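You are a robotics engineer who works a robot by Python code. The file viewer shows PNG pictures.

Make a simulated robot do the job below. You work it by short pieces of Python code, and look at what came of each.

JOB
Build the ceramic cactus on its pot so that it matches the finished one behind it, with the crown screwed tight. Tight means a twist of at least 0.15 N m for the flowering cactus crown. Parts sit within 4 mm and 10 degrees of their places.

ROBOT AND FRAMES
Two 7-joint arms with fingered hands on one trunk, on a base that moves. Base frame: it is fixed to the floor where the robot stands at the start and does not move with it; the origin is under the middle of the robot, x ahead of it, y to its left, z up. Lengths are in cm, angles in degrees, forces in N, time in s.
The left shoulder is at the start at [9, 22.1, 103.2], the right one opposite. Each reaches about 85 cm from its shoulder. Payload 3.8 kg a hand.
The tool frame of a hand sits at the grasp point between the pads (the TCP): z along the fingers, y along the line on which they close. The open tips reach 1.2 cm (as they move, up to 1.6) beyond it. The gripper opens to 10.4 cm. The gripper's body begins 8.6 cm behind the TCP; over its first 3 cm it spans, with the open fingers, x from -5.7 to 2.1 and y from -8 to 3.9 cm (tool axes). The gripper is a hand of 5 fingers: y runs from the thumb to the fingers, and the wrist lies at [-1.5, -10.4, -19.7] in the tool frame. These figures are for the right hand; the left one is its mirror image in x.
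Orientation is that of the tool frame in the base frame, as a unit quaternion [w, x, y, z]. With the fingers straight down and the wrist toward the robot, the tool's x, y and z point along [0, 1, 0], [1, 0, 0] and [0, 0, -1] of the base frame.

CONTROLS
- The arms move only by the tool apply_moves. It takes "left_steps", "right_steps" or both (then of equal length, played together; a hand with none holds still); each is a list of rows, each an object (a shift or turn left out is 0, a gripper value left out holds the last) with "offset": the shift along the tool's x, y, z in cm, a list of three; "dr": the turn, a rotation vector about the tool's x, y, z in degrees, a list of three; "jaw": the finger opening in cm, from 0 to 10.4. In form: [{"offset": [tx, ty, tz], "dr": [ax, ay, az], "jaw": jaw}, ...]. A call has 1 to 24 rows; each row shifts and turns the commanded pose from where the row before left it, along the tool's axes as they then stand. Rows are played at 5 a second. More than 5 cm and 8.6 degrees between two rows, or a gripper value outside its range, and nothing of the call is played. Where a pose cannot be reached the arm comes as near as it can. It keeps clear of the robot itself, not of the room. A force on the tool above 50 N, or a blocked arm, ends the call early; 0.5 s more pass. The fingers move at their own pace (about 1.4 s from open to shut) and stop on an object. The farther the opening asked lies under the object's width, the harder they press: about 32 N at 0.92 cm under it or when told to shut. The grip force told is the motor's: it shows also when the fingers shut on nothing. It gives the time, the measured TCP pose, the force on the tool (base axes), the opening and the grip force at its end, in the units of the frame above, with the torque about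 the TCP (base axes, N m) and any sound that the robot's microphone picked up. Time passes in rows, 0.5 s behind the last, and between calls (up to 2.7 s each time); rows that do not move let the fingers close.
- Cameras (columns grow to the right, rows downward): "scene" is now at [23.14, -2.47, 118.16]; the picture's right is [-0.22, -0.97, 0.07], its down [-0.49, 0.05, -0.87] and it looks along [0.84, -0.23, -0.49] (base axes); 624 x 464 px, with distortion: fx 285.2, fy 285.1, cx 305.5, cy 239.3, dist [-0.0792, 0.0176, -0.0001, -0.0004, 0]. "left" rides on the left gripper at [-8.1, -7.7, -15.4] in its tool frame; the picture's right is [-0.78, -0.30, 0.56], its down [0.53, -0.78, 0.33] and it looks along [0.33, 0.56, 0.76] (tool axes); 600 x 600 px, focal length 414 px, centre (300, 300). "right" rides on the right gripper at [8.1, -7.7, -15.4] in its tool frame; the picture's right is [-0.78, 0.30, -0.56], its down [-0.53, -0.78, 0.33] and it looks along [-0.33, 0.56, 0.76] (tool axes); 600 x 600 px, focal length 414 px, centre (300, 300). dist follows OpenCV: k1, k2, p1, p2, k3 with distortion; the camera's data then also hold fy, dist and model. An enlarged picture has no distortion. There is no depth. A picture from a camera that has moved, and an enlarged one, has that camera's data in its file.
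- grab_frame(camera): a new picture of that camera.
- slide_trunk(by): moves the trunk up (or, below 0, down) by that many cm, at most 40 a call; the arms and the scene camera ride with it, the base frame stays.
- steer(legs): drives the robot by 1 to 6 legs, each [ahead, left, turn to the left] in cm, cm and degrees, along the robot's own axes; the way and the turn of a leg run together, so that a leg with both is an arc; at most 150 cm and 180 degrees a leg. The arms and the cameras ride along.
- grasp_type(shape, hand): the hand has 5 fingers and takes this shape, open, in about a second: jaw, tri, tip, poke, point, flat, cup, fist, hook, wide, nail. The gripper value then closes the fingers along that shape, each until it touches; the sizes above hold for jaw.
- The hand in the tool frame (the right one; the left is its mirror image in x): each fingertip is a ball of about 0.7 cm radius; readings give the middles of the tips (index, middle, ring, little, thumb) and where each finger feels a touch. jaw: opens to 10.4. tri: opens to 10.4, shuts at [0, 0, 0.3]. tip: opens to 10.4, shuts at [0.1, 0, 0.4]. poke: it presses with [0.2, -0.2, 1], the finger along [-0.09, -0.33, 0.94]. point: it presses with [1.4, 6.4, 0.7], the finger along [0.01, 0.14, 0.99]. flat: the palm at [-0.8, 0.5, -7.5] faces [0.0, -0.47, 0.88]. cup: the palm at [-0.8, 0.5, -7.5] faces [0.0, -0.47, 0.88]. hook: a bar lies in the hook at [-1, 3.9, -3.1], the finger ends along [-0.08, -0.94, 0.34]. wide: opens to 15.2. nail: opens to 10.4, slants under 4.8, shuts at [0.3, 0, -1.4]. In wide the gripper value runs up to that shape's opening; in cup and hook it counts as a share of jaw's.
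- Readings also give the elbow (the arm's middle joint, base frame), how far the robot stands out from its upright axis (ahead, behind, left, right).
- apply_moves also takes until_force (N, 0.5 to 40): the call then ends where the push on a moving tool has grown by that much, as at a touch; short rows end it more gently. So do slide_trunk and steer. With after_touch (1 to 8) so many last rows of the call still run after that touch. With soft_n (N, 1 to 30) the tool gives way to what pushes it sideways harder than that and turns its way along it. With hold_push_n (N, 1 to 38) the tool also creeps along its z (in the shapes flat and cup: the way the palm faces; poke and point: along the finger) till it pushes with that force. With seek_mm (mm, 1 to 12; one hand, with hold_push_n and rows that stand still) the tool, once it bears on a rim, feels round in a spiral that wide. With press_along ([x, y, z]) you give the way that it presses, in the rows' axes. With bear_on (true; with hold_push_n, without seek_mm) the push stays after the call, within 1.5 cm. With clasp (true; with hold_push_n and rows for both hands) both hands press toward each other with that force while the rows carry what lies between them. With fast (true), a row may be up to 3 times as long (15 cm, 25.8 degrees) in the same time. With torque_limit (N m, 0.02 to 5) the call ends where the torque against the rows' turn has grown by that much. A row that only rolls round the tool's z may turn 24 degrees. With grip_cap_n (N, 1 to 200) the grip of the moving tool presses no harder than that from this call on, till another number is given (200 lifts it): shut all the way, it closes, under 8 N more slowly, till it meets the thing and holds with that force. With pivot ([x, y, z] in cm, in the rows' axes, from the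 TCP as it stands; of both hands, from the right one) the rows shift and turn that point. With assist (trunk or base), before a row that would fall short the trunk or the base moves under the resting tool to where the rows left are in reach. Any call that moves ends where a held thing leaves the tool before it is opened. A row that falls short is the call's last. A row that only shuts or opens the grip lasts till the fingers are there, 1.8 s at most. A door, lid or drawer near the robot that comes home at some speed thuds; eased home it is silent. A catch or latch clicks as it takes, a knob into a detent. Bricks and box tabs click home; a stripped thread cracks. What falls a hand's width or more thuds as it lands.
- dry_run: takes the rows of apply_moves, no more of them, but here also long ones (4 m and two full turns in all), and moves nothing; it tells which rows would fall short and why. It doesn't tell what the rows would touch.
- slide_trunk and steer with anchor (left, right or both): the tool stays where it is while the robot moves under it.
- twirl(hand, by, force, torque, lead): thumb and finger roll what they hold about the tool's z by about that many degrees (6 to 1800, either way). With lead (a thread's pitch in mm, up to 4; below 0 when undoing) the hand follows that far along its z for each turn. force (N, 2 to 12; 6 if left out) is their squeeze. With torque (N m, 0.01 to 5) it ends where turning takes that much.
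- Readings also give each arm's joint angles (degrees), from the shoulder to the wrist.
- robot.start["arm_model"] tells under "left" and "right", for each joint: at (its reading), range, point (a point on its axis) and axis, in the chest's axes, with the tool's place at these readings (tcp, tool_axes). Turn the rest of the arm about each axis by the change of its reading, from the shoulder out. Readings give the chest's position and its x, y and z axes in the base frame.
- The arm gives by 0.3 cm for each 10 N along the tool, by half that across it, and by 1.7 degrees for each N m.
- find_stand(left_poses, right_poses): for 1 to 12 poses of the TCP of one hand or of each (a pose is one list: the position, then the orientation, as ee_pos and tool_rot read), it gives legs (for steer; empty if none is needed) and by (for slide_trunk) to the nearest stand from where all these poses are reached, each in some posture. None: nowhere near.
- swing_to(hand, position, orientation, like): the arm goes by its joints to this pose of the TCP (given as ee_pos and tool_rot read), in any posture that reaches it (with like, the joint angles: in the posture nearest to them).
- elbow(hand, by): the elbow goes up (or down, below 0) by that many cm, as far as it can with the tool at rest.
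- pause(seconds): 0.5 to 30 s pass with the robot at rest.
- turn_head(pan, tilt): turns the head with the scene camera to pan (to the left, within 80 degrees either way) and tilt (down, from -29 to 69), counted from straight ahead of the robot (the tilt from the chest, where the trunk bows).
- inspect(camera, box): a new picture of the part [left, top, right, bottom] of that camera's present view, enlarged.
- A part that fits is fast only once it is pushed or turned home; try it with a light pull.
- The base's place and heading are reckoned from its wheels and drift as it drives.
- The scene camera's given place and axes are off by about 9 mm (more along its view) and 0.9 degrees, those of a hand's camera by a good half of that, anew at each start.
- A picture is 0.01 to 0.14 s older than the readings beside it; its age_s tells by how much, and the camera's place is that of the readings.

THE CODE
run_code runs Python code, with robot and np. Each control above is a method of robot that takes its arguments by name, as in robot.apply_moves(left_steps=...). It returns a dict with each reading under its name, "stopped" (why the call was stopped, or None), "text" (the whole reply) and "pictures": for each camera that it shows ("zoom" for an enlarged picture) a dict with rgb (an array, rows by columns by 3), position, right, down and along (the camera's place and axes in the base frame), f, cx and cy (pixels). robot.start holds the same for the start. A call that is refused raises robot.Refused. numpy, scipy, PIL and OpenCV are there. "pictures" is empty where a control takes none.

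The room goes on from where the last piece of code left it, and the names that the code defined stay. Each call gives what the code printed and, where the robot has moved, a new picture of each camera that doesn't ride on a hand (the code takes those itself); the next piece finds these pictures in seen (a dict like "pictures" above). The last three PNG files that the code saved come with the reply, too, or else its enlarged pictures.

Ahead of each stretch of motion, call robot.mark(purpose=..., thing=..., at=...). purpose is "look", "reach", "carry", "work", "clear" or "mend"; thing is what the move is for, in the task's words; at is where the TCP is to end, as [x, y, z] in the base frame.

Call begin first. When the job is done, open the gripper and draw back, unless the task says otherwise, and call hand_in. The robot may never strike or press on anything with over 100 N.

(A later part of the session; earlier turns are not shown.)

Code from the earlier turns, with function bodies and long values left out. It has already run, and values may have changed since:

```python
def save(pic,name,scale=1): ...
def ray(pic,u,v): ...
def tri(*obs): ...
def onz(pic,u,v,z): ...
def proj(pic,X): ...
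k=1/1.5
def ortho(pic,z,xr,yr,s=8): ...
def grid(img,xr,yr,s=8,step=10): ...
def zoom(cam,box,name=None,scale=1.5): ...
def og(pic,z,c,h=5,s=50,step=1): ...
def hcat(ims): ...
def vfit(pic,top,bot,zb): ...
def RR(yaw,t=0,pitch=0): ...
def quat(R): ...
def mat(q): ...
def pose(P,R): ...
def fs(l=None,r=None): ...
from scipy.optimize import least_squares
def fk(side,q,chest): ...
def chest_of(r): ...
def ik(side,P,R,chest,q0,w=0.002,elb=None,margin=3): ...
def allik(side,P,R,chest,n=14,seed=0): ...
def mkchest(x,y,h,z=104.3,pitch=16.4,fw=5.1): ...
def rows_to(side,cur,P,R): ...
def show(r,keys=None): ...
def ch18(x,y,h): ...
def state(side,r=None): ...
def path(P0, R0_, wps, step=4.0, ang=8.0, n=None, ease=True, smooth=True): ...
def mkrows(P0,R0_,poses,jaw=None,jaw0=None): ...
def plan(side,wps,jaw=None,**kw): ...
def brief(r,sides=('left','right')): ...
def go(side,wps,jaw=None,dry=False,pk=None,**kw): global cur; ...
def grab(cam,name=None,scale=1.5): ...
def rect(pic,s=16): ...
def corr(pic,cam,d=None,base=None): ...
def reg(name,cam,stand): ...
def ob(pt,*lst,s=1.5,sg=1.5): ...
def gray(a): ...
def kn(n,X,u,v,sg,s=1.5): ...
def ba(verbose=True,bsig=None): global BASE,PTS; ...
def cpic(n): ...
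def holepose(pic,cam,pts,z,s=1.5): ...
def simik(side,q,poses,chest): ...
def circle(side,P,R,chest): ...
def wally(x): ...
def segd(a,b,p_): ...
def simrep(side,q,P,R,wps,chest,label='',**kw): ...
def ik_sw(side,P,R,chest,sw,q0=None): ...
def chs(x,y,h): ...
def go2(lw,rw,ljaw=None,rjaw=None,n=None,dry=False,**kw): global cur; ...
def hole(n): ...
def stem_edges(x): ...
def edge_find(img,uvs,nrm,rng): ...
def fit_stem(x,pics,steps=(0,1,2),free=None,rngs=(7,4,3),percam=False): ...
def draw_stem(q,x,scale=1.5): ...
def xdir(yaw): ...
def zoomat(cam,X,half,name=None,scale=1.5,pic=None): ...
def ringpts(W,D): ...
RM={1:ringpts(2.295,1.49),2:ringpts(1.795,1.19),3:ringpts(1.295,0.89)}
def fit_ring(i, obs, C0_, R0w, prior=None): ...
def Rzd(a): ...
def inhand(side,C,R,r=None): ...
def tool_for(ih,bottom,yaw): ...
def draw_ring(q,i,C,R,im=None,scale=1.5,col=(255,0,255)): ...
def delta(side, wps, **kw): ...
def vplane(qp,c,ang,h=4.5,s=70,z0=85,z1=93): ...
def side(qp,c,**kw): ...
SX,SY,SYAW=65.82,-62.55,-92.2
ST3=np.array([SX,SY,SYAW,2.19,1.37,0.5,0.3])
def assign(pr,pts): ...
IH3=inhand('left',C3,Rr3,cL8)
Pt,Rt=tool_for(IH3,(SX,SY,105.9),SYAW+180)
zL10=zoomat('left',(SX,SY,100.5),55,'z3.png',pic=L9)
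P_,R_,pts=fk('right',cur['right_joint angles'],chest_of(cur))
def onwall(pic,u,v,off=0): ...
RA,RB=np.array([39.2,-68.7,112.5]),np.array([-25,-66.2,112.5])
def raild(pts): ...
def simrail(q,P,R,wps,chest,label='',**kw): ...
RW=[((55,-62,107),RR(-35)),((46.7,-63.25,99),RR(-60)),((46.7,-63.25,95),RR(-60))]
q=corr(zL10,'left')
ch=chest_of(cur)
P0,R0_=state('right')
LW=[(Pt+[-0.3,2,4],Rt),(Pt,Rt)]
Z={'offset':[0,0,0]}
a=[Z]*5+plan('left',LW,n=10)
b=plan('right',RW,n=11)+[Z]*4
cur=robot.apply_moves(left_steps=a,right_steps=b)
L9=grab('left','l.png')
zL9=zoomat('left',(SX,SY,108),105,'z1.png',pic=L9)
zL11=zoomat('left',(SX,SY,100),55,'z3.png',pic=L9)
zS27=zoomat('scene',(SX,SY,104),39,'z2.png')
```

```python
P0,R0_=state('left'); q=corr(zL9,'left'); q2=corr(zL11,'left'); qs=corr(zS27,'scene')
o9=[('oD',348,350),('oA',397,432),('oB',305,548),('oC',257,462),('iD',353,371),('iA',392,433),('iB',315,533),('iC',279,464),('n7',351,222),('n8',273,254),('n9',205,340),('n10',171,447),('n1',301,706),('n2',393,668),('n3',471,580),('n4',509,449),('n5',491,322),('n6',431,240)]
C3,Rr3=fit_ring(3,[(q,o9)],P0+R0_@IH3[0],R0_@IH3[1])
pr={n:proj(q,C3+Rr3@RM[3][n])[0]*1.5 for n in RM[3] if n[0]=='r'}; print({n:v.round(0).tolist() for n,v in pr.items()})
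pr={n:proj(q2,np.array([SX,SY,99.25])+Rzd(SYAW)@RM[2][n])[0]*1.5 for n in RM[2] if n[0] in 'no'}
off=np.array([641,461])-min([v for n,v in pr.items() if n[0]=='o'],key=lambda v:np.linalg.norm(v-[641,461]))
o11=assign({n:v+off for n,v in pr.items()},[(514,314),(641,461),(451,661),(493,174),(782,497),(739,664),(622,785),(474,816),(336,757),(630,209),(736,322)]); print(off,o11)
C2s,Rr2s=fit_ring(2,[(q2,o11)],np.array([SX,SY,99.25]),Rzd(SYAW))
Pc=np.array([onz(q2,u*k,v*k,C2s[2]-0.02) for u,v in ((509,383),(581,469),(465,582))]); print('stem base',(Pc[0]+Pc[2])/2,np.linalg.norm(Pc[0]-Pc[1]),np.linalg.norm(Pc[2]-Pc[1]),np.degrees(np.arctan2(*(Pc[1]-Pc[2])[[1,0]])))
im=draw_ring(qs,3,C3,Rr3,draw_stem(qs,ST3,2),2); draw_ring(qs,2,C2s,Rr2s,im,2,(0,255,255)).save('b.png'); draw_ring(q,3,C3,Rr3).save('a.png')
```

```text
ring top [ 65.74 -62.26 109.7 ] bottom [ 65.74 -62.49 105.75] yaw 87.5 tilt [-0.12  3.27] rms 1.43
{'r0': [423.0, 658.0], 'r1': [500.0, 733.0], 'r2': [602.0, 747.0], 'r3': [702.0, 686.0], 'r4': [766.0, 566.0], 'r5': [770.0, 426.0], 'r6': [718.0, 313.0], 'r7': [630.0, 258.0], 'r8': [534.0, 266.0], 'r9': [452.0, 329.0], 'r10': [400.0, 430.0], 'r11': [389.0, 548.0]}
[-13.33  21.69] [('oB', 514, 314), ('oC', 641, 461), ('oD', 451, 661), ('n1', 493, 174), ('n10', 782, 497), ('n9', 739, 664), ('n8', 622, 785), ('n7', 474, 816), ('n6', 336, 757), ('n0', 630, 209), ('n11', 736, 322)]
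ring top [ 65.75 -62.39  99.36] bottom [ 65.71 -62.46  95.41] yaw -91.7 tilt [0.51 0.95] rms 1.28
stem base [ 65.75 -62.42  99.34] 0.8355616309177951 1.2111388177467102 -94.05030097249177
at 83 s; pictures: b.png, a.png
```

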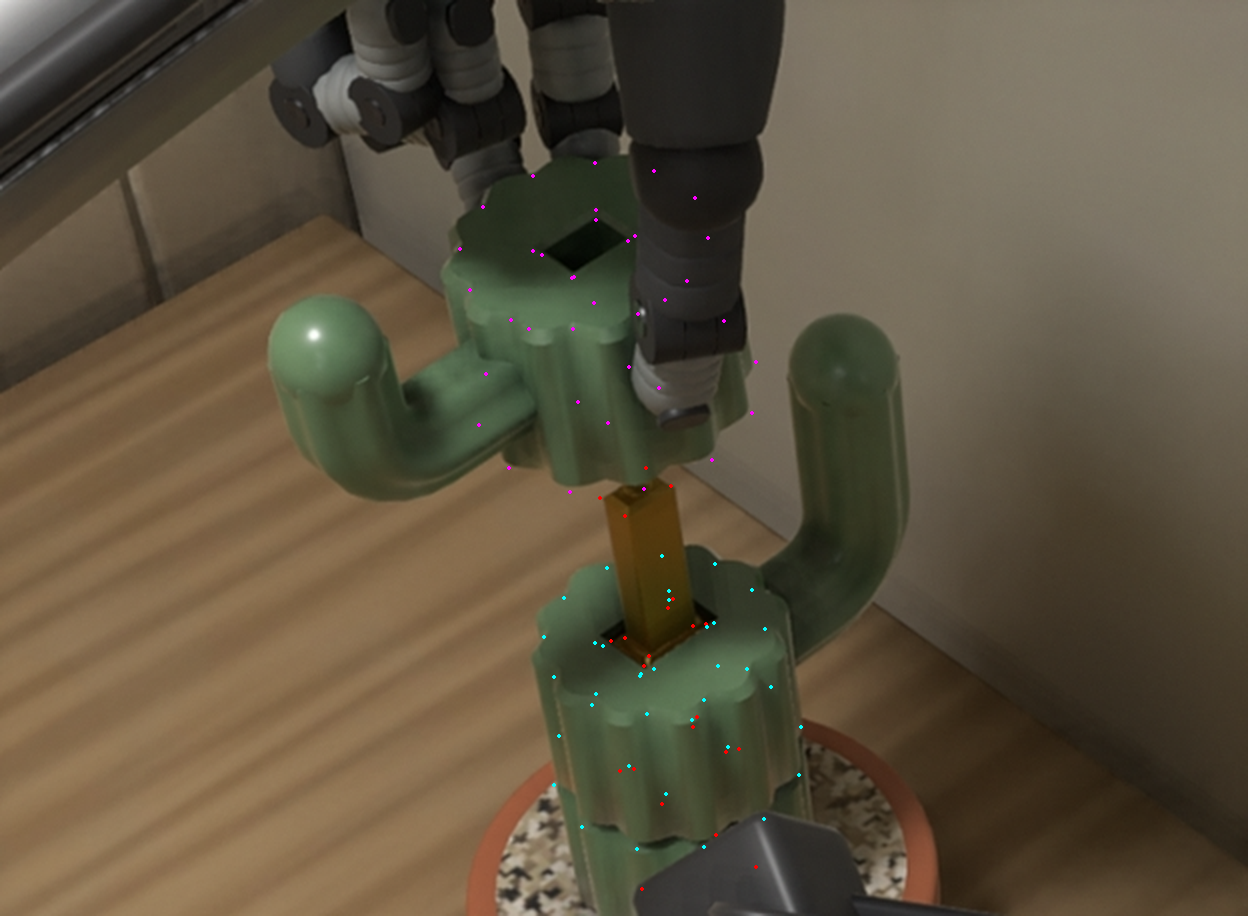

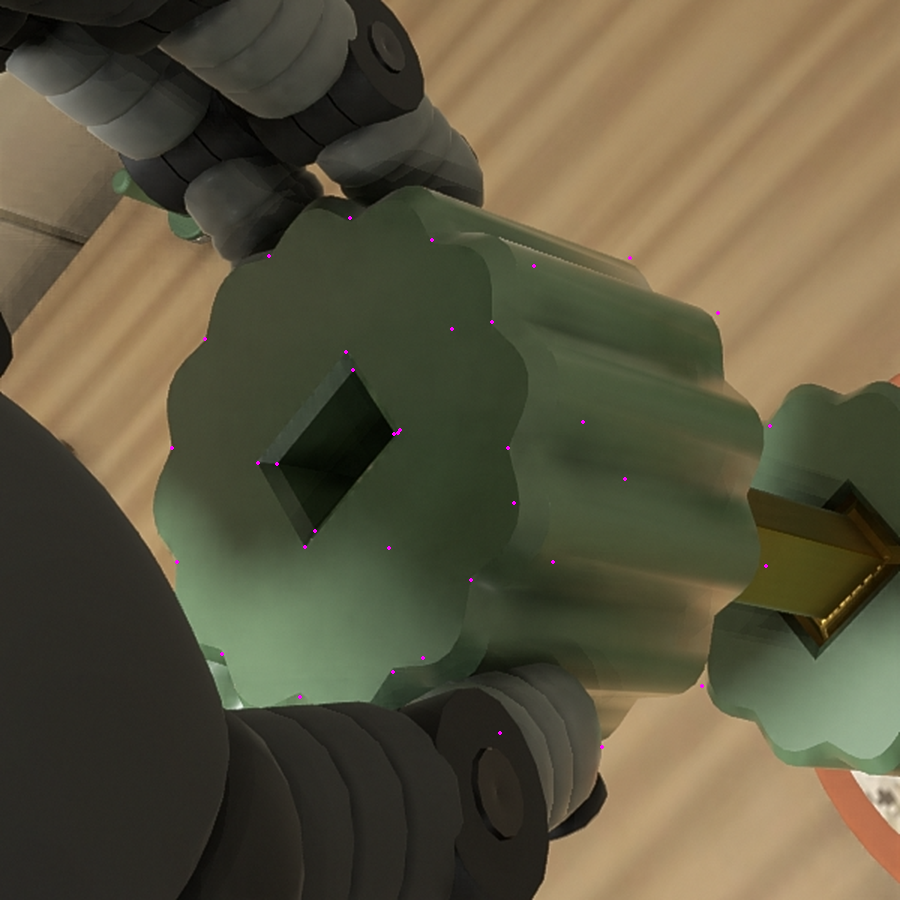

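```python
o9b=[o for o in o9 if o[0]!='n1']+[('r5',763,428),('r4',759,568),('r6',712,314),('r3',695,687)]*4
C3,Rr3=fit_ring(3,[(q,o9b)],C3,Rr3)
im=draw_ring(qs,3,C3,Rr3,draw_stem(qs,ST3,2),2).save('b.png')
print((proj(qs,[C3+Rr3@RM[3][n] for n in ('iA','iB','iC','iD','r0','r1','r2','r3','r4','r5')])*1.5).round(0))
print(proj(qs,[[65.75,-62.42,103.2],[65.82,-62.55,103.2],[65.75,-62.42,99.3]])*1.5)
```

```text
ring top [ 65.83 -62.21 109.6 ] bottom [ 65.86 -62.38 105.64] yaw 87.5 tilt [-0.43  2.55] rms 0.79
[[467. 184.]
 [426. 210.]
 [403. 194.]
 [444. 168.]
 [376. 354.]
 [422. 372.]
 [478. 370.]
 [528. 348.]
 [559. 314.]
 [562. 276.]]
[[474.73 372.82]
 [476.56 369.09]
 [491.91 475.75]]
at 83 s; pictures: b.png
```

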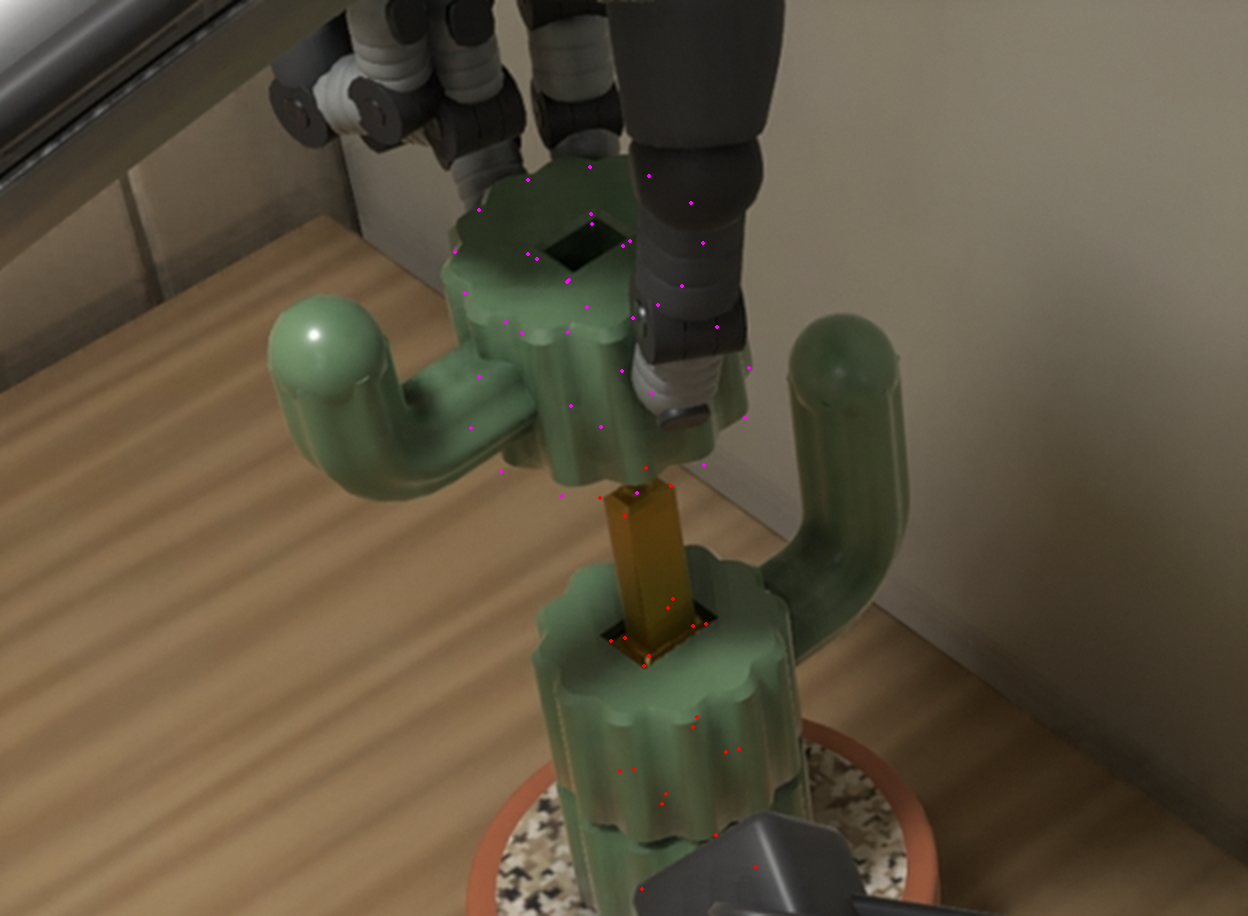

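```python
IH3=inhand('left',C3,Rr3); tx,ty=65.76,-62.42
go('left',[tool_for(IH3,(tx,ty,105.0),87.8),tool_for(IH3,(tx,ty,102.0),87.8)],pk=dict(step=0.4,ang=1.5,smooth=False,ease=False),until_force=4)
L10=grab('left'); cL10=cur
zL12=zoomat('left',(SX,SY,103.5),115,'z1.png',pic=L10)
zS28=zoomat('scene',(SX,SY,103),39,'z2.png')
```

```text
t 85.1 stopped: stopped in row 10 (left hand): the force on the tool changed by as much as was asked; the commanded pose now lies on the row's line, as far along as the tool got base [19.66, -25.62, -37.9] out [65.4, 37.5, 34.9, 34.3]
  left [65.69, -63.06, 106.2] yaw -18.7 z [ 0.03  0.1  -0.99] F [-0.7, 0.5, -1.2] T [-0.04, -0.01, 0.03] w 4.0 g 20.4 elb [53.36, -27.36, 123.71] q [61.7, -1.3, -62.0, 59.9, 14.7, -88.9, 66.7]
  | left_touch: [[-0.65, 2.43, 0.47], [0.73, 2.49, 0.37], -, -, [-0.02, -2.59, 0.32]]
  | left joints allow a turn about the tool's z of: [100.0, -30.0]
  | stops so far: 1
  | stopped in row 10 (left hand): the force on the tool changed by as much as was asked; the commanded pose now lies on the row's line, as far along as the tool got
at 85 s; pictures: scene, z1.png, z2.png
```

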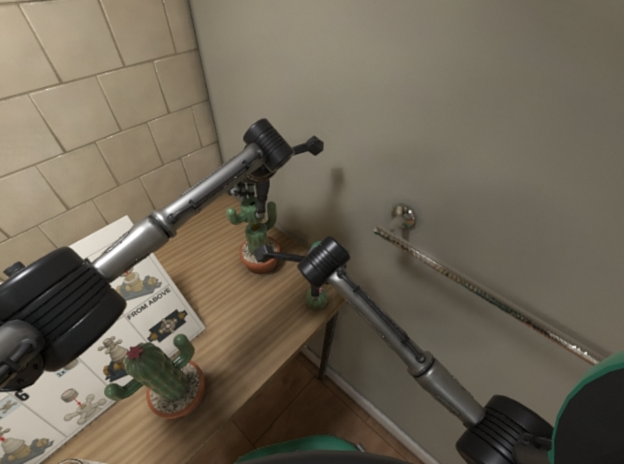

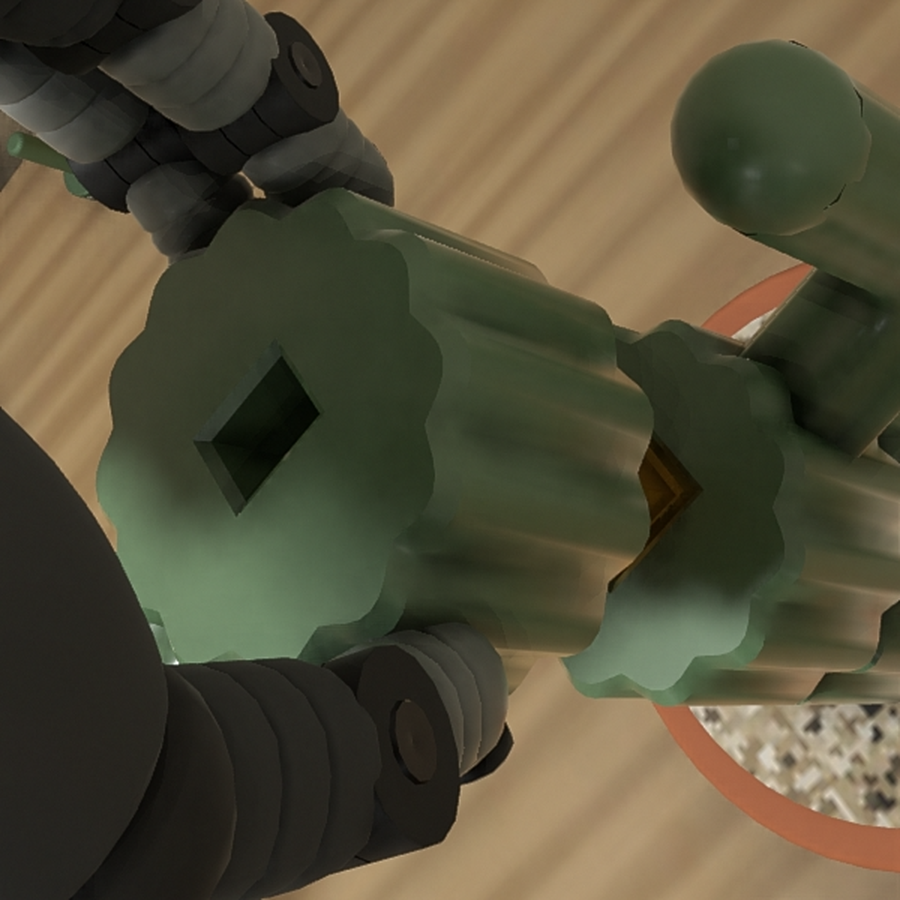

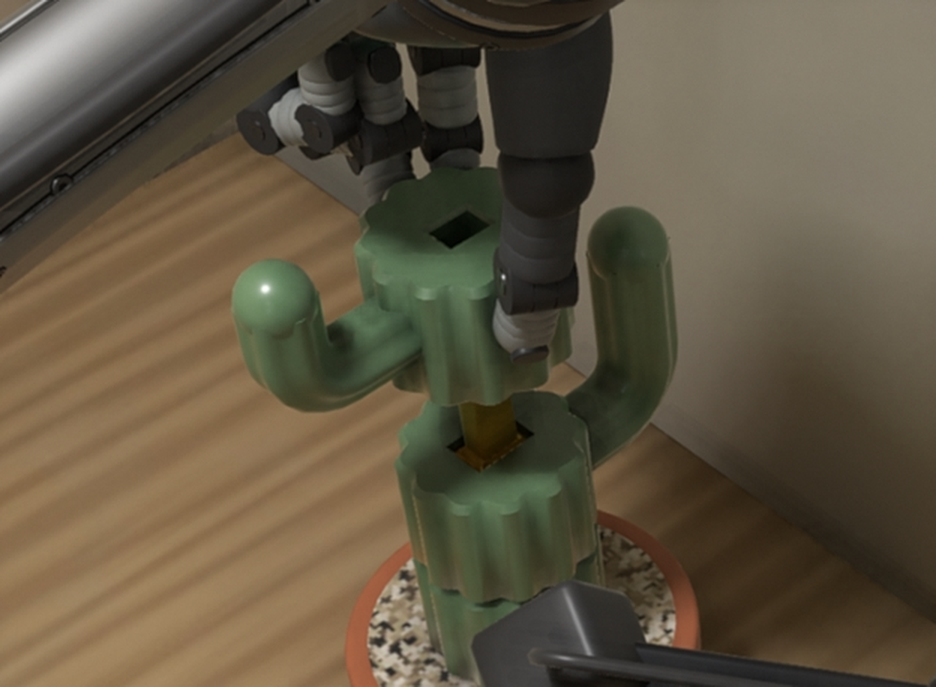

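```python
P0,R0_=state('left'); q=corr(zL12,'left'); qs=corr(zS28,'scene')
o12=[('oD',276,339),('oA',322,413),('oB',237,517),('oC',193,441),('iD',281,358),('iA',318,413),('iB',246,502),('iC',212,443),('n7',279,220),('n8',207,249),('n9',146,327),('n10',113,427),('n2',316,627),('n3',387,546),('n4',424,427),('n5',408,311),('n6',352,236)]+[('r6',607,313),('r5',654,416),('r4',648,541),('r3',590,650)]*4
C3,Rr3=fit_ring(3,[(q,o12)],P0+R0_@IH3[0],R0_@IH3[1])
for n,u,v in (('oC',704,490),('n10',774,508),('n9',748,607),('n8',686,666)):
    print(n,onz(q,u*k,v*k,99.35)-Rzd(-91.7)@RM[2][n])
print((proj(qs,[C3+Rr3@RM[3][n] for n in ('iA','iB','iC','iD','r0','r1','r2','r3','r4','r5')])*1.5).round(0))
im=draw_ring(qs,3,C3,Rr3,draw_stem(qs,ST3,2),2); draw_ring(qs,2,C2s,Rr2s,im,2,(0,255,255)).save('b.png')
```

```text
ring top [ 65.69 -62.45 106.94] bottom [ 65.64 -62.38 102.98] yaw 87.8 tilt [ 0.73 -0.96] rms 0.77
oC [ 65.64 -62.36  99.35]
n10 [ 65.64 -62.34  99.35]
n9 [ 65.6  -62.2   99.35]
n8 [ 65.67 -62.18  99.35]
[[486. 236.]
 [447. 260.]
 [424. 244.]
 [464. 221.]
 [392. 399.]
 [437. 417.]
 [492. 416.]
 [541. 397.]
 [570. 364.]
 [573. 329.]]
at 85 s; pictures: b.png
```

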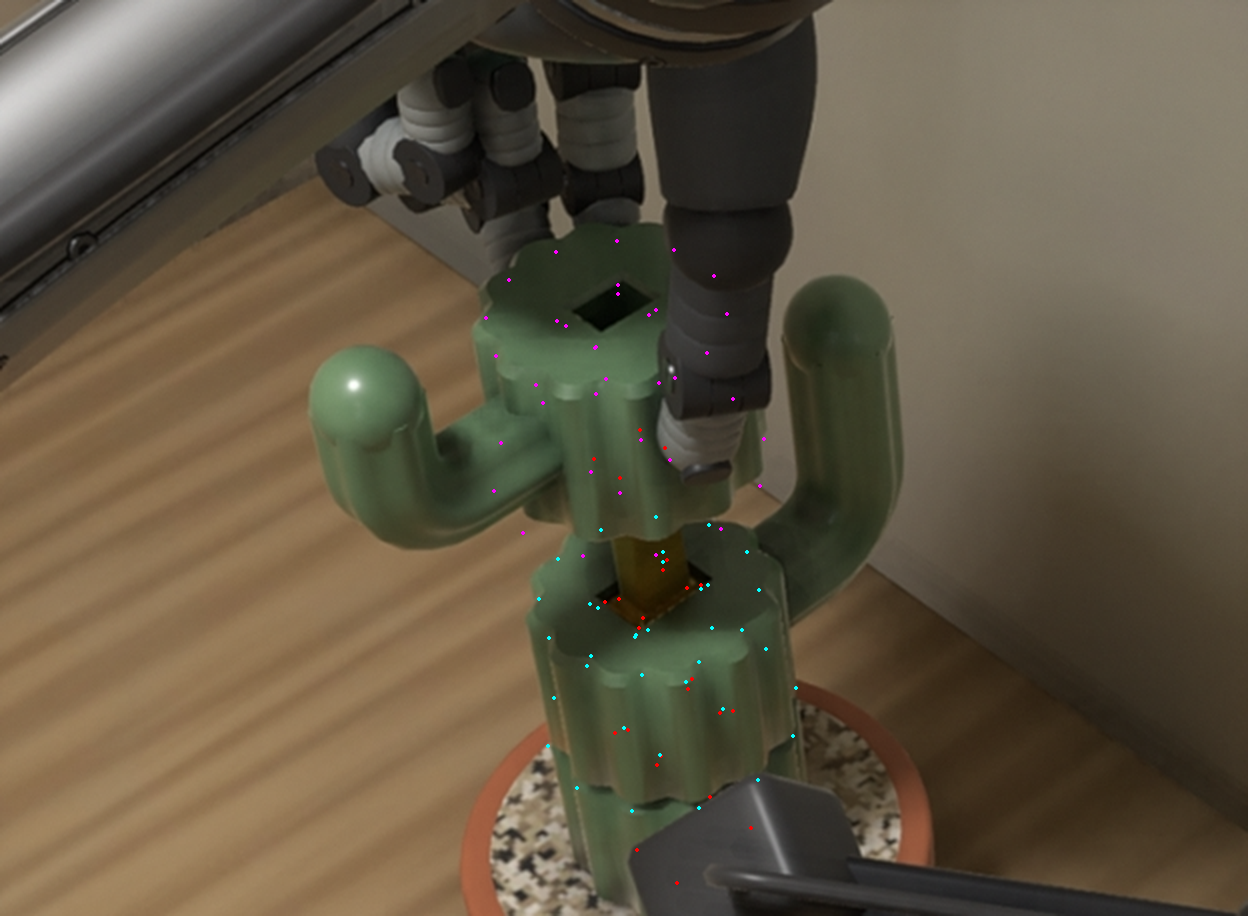

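```python
delta('left',[((0.0,0.05,-0.5),(-0.5,-0.3,0)),((0.0,0.05,-3.85),(-0.5,-0.3,0))],pk=dict(step=0.35,smooth=False,ease=False),until_force=8)
L11=grab('left'); cL11=cur
zL13=zoomat('left',(SX,SY,101.5),115,'z1.png',pic=L11)
zS29=zoomat('scene',(SX,SY,101),39,'z2.png')
```

```text
t 87.8 stopped: None base [19.66, -25.62, -37.9] out [65.3, 37.5, 34.9, 34.3]
  left [65.58, -62.99, 102.55] yaw -18.2 z [ 0.04  0.09 -1.  ] F [-1.8, -0.4, -0.3] T [-0.08, 0.01, 0.01] w 4.0 g 20.4 elb [52.54, -26.91, 123.24] q [60.7, -1.1, -66.5, 57.1, 15.7, -84.3, 70.6]
  | left_touch: [[-0.61, 2.32, 0.47], [0.83, 2.51, 0.38], -, -, [-0.03, -2.6, 0.31]]
  | left joints allow a turn about the tool's z of: [100.0, -30.0]
  | stops so far: 1
at 88 s; pictures: scene, z1.png, z2.png
```

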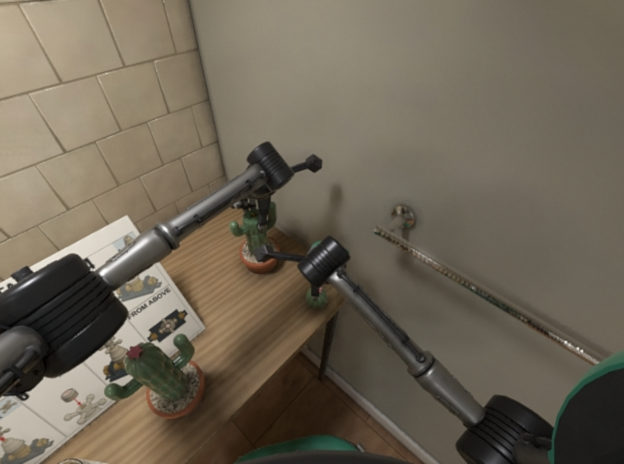

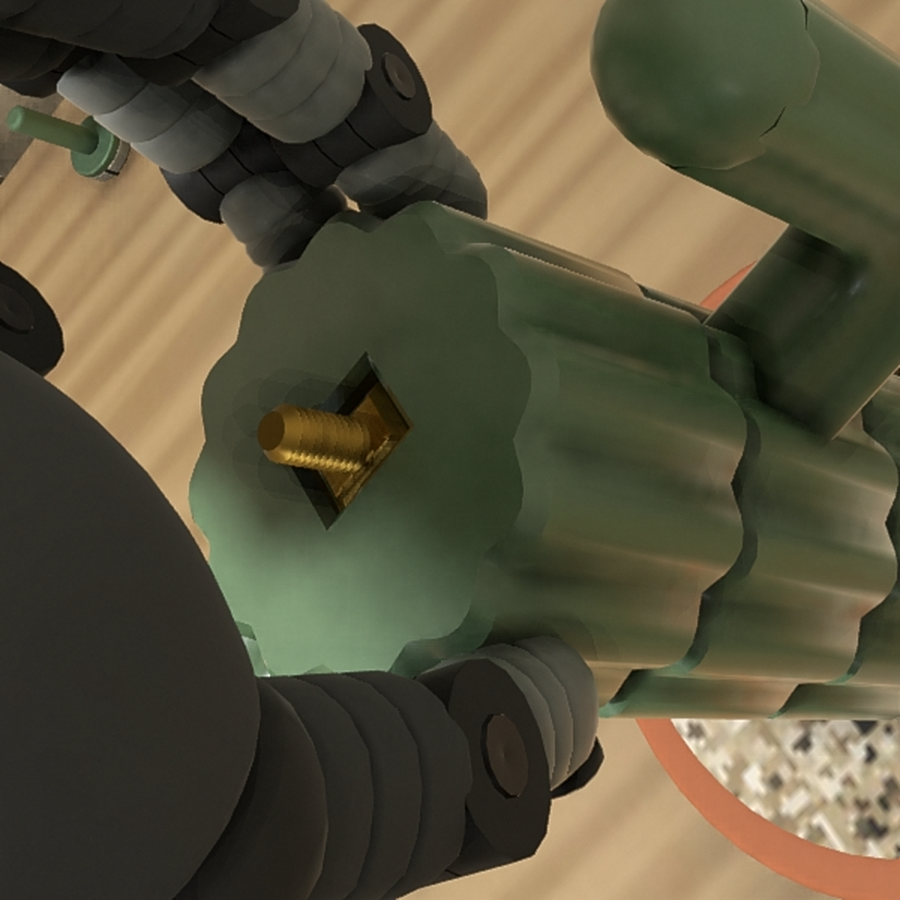

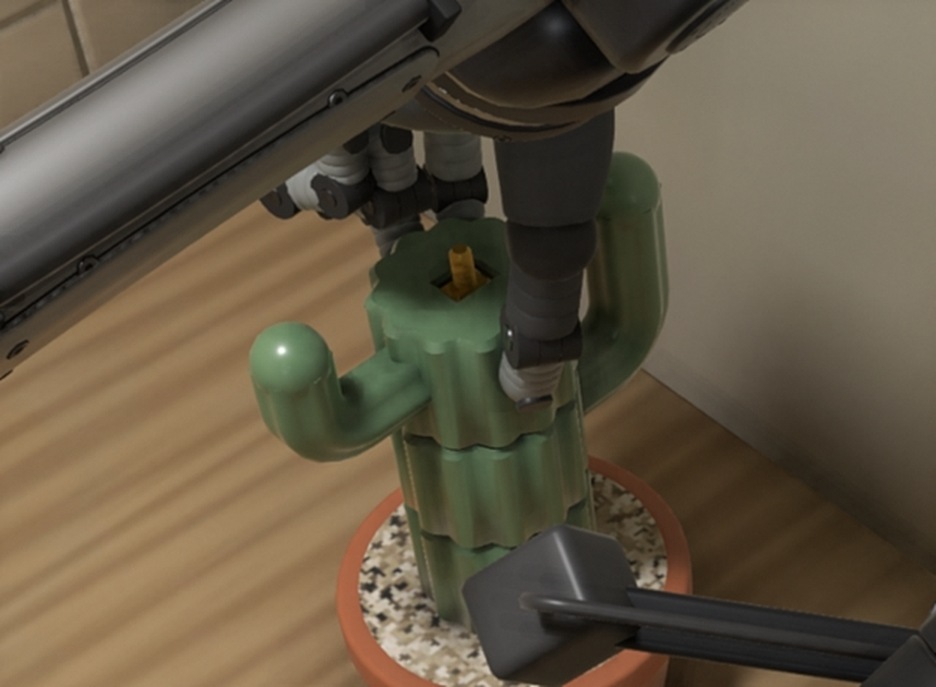

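```python
robot.mark(purpose='clear',thing='short-arm cactus ring',at=[59,-33,122])
cur=robot.apply_moves(left_steps=[{'jaw':7.0}]); brief(cur,('left',))
R15=grab('right','r.png'); cR15=cur
zR28=zoomat('right',(46.7,-63.25,88.5),80,'z1.png',pic=R15)
q=corr(zR28,'right'); print(proj(q,[[46.7,-63.25,91.0],[46.7,-63.25,86]])*1.5)
```

```text
t 89.5 stopped: None base [19.66, -25.62, -37.9] out [66.0, 37.5, 34.9, 34.3]
  left [65.63, -62.94, 102.43] yaw -18.0 z [ 0.04  0.09 -0.99] F [-0.2, -1.0, 0.0] T [-0.02, -0.04, -0.02] w 7.01 g 0.1 elb [52.65, -27.4, 123.05] q [60.7, -1.2, -66.4, 56.8, 15.7, -84.2, 70.5]
  | left_mean force: [-0.62, -0.19, 0.29]
  | right_mean force: [-0.3, 0.08, 0.05]
  | left joints allow a turn about the tool's z of: [100.0, -30.0]
  | stops so far: 1
[[569.67 419.34]
 [348.74 476.16]]
at 90 s; pictures: scene, r.png, z1.png
```

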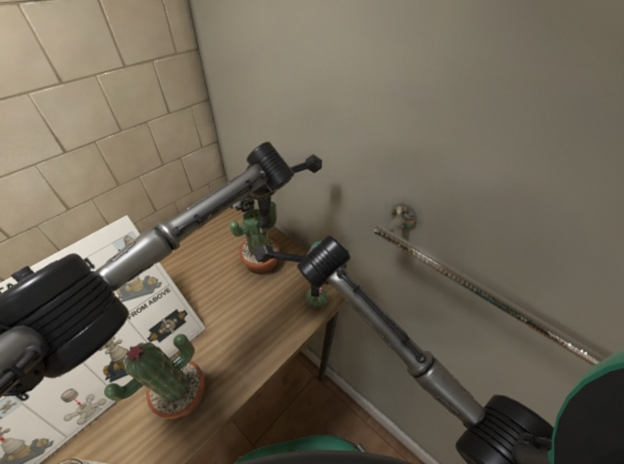

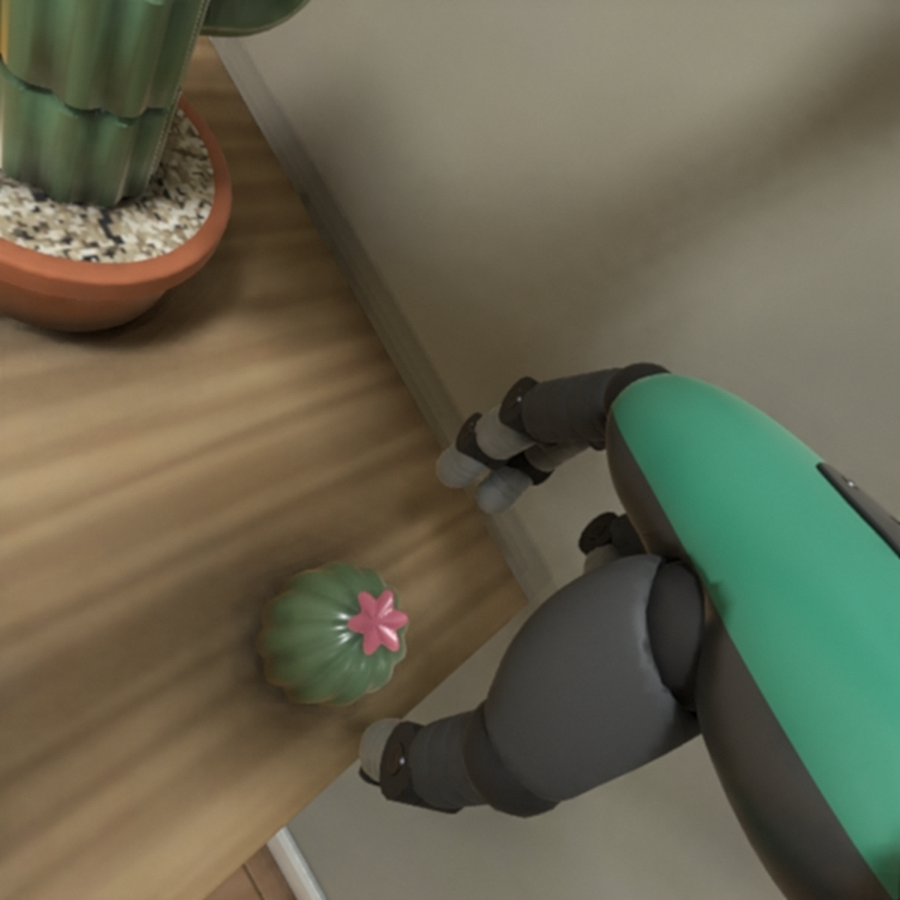

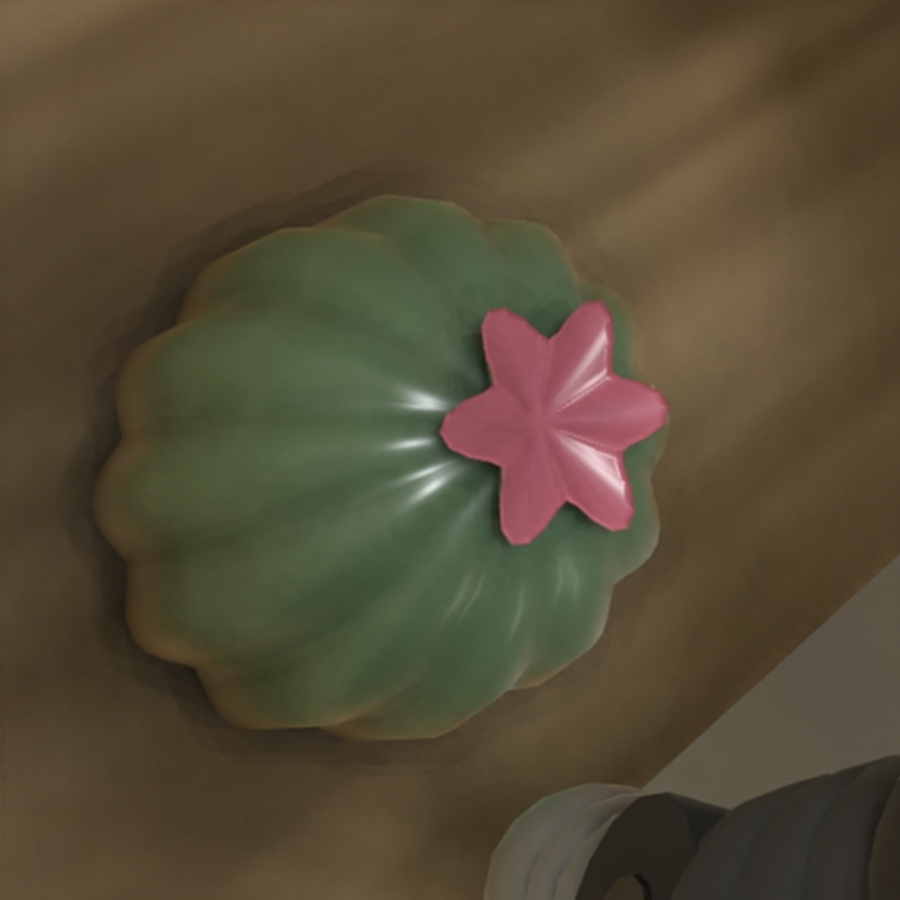

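```python
Pb=np.array([onz(q,u*k,v*k,86.05) for u,v in ((127,360),(94,500),(137,643),(240,727),(207,265))])
s_=least_squares(lambda x:np.linalg.norm(Pb[:,:2]-x[:2],axis=1)-2.69,[46,-63]); print('crown base',s_.x,s_.fun, np.degrees(np.arctan2(*(Pb[:,:2]-s_.x)[:,::-1].T))%30)
FP=[(441,430),(492,309),(598,302),(668,411),(623,529),(520,545)]
for zz in (91.0,91.2,91.4):
    Pf=np.array([onz(q,u*k,v*k,zz) for u,v in FP]); print(zz,Pf.mean(0),np.linalg.norm(Pf-Pf.mean(0),axis=1).mean(), np.degrees(np.arctan2(*(Pf-Pf.mean(0))[:,1::-1].T))%30)
```

```text
crown base [ 46.76 -63.17] [-0.01 -0.    0.01 -0.01  0.01] [29.36  0.09  1.77  1.68  1.15]
91.0 [ 46.76 -63.15  91.  ] 1.1731521714780706 [29.91 29.4   2.91 29.53 28.85  4.46]
91.2 [ 46.8  -63.05  91.2 ] 1.16111972276896 [29.91 29.4   2.91 29.53 28.85  4.46]
91.4 [ 46.84 -62.95  91.4 ] 1.149087274059849 [29.91 29.4   2.91 29.53 28.85  4.46]
at 90 s; pictures: none, as the robot has not moved
```

```python
def ydir(yaw): return np.array([np.cos(np.radians(yaw)),np.sin(np.radians(yaw)),0])
G4=np.array([46.76,-63.17,87.8])+0.15*ydir(-60)
robot.mark(purpose='reach',thing='flowering cactus crown (left hand draws back)',at=G4.tolist())
PL,RL=state('left')
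LW=[(PL+[0,0,8],RL),((60,-35,121),RR(-60))]
simrep('left',cur['left_joint angles'],PL,RL,LW,chest_of(cur),'L')
a=plan('left',LW,n=12); b=plan('right',[(G4+[0,0,3.5],RR(-60)),(G4,RR(-60))],n=7,step=1.5)+[Z]*5
cur=robot.apply_moves(left_steps=a,right_steps=b); brief(cur)
zR29=zoomat('right',(46.76,-63.17,88.5),110,'z2.png'); cR29=cur
zS30=zoomat('scene',(SX,SY,99),45,'z1.png')
```

```text
L n 11 maxerr 0.00 q [ 42.  65. -30. 139.  65. -84.  37.] elb [ 59.   5. 128.] elbow-wall 49.0 wrist-wall 16.3 forearm-stem 22.4 arm-model 15.2 minElbZ 123 j6min -98
t 92.5 stopped: None base [19.66, -25.62, -37.9] out [51.2, 37.5, 55.8, 34.2]
  left [60.07, -34.91, 121.25] yaw -60.2 z [ 0.  0. -1.] F [-0.3, -0.2, -0.1] T [0.01, 0.02, 0.01] w 7.01 g 0.0 elb [59.13, 5.06, 128.46] q [43.7, 66.1, -30.8, 138.3, 66.2, -83.5, 37.0]
  right [46.88, -63.43, 87.93] yaw -60.0 z [-0.  0. -1.] F [-0.3, -0.1, 0.8] T [-0.02, 0.05, 0.01] w 7.45 g 0.1 elb [7.62, -50.89, 107.72] q [4.7, 13.1, -30.3, 97.8, -16.6, -73.5, 56.5]
  | left joints allow a turn about the tool's z of: [210.0, -150.0]
  | right joints allow a turn about the tool's z of: [70.0, -220.0]
  | stops so far: 1
at 92 s; pictures: scene, z2.png, z1.png
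```

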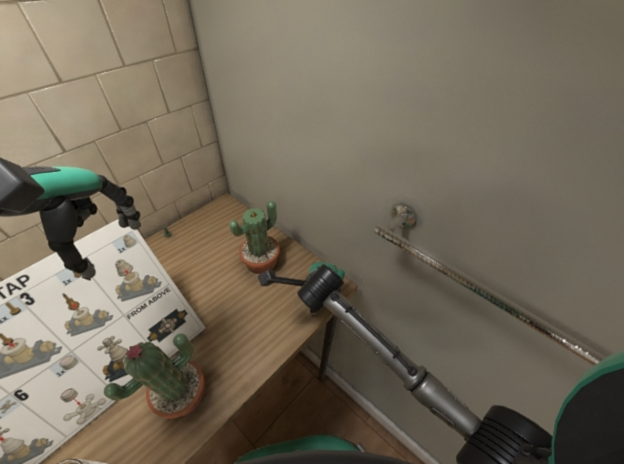

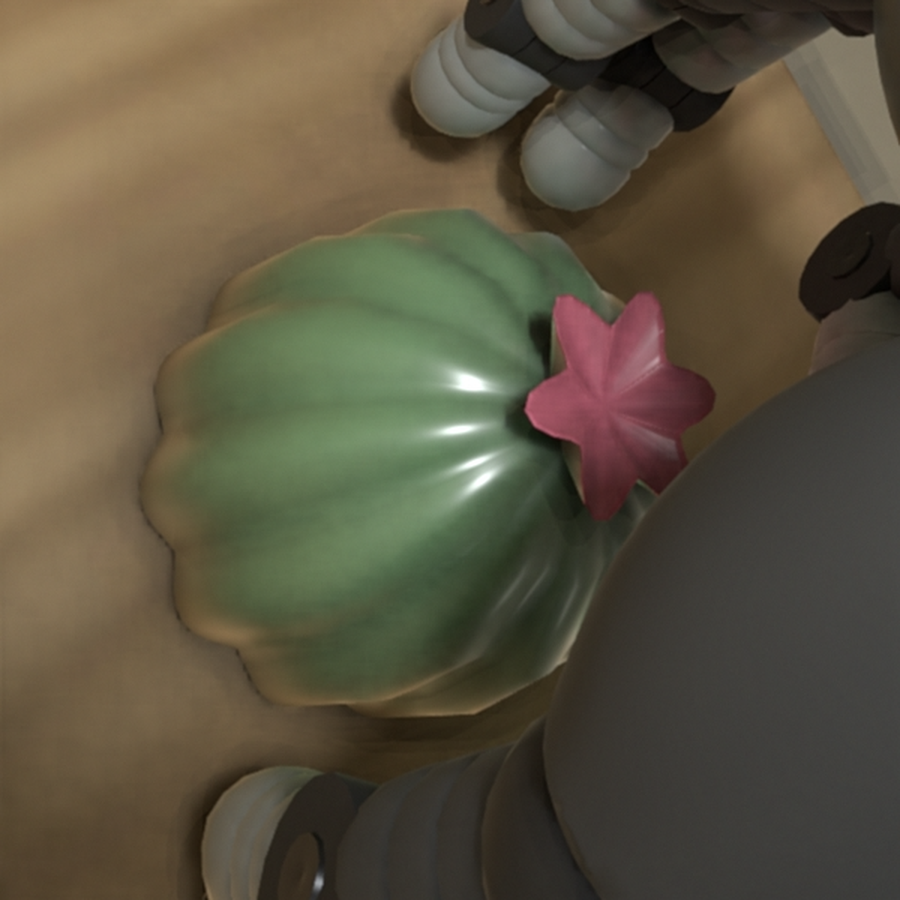

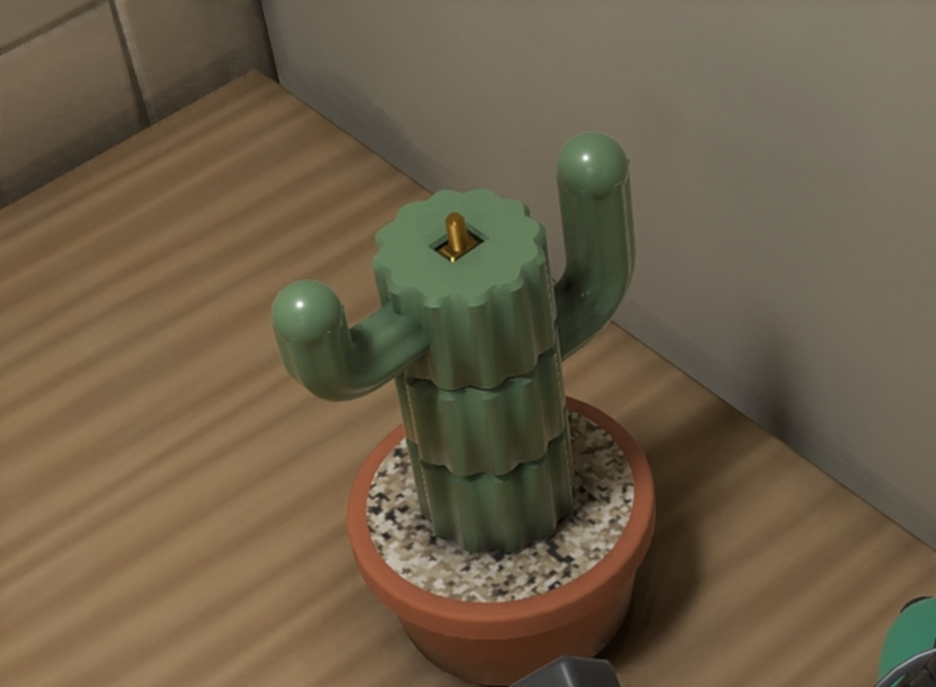

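```python
cur=robot.apply_moves(right_steps=[{'jaw':0}],grip_cap_n=20); brief(cur,('right',)); print(cur['right_fingertips'])
zR30=zoomat('right',(46.76,-63.17,88.5),110,'z2.png'); cR30=cur
L12=grab('left','l.png'); zL14=zoomat('left',(SX,SY,102),55,'z1.png',pic=L12)
```

```text
t 94.2 stopped: None base [19.66, -25.62, -37.9] out [50.5, 37.5, 55.8, 34.2]
  right [46.9, -63.43, 87.93] yaw -60.0 z [-0.  0. -1.] F [1.3, 0.3, 0.6] T [-0.01, 0.02, -0.02] w 4.72 g 19.9 elb [7.55, -50.97, 107.83] q [4.7, 13.1, -30.3, 97.8, -16.6, -73.5, 56.5]
  | left_mean force: [-0.26, 0.02, 0.11]
  | right_mean force: [0.09, -0.11, -0.02]
  | right_touch: [[0.74, 2.15, 0.33], [-0.61, 2.17, 0.55], -, -, [0.03, -2.9, 0.41]]
  | right joints allow a turn about the tool's z of: [70.0, -220.0]
  | stops so far: 1
[[0.88, 2.69, 0.39], [-0.88, 2.86, 0.38], [-2.51, -0.72, -5.64], [-3.66, -0.86, -6.14], [0.05, -3.52, 0.23]]
at 94 s; pictures: scene, z2.png, l.png, z1.png
```

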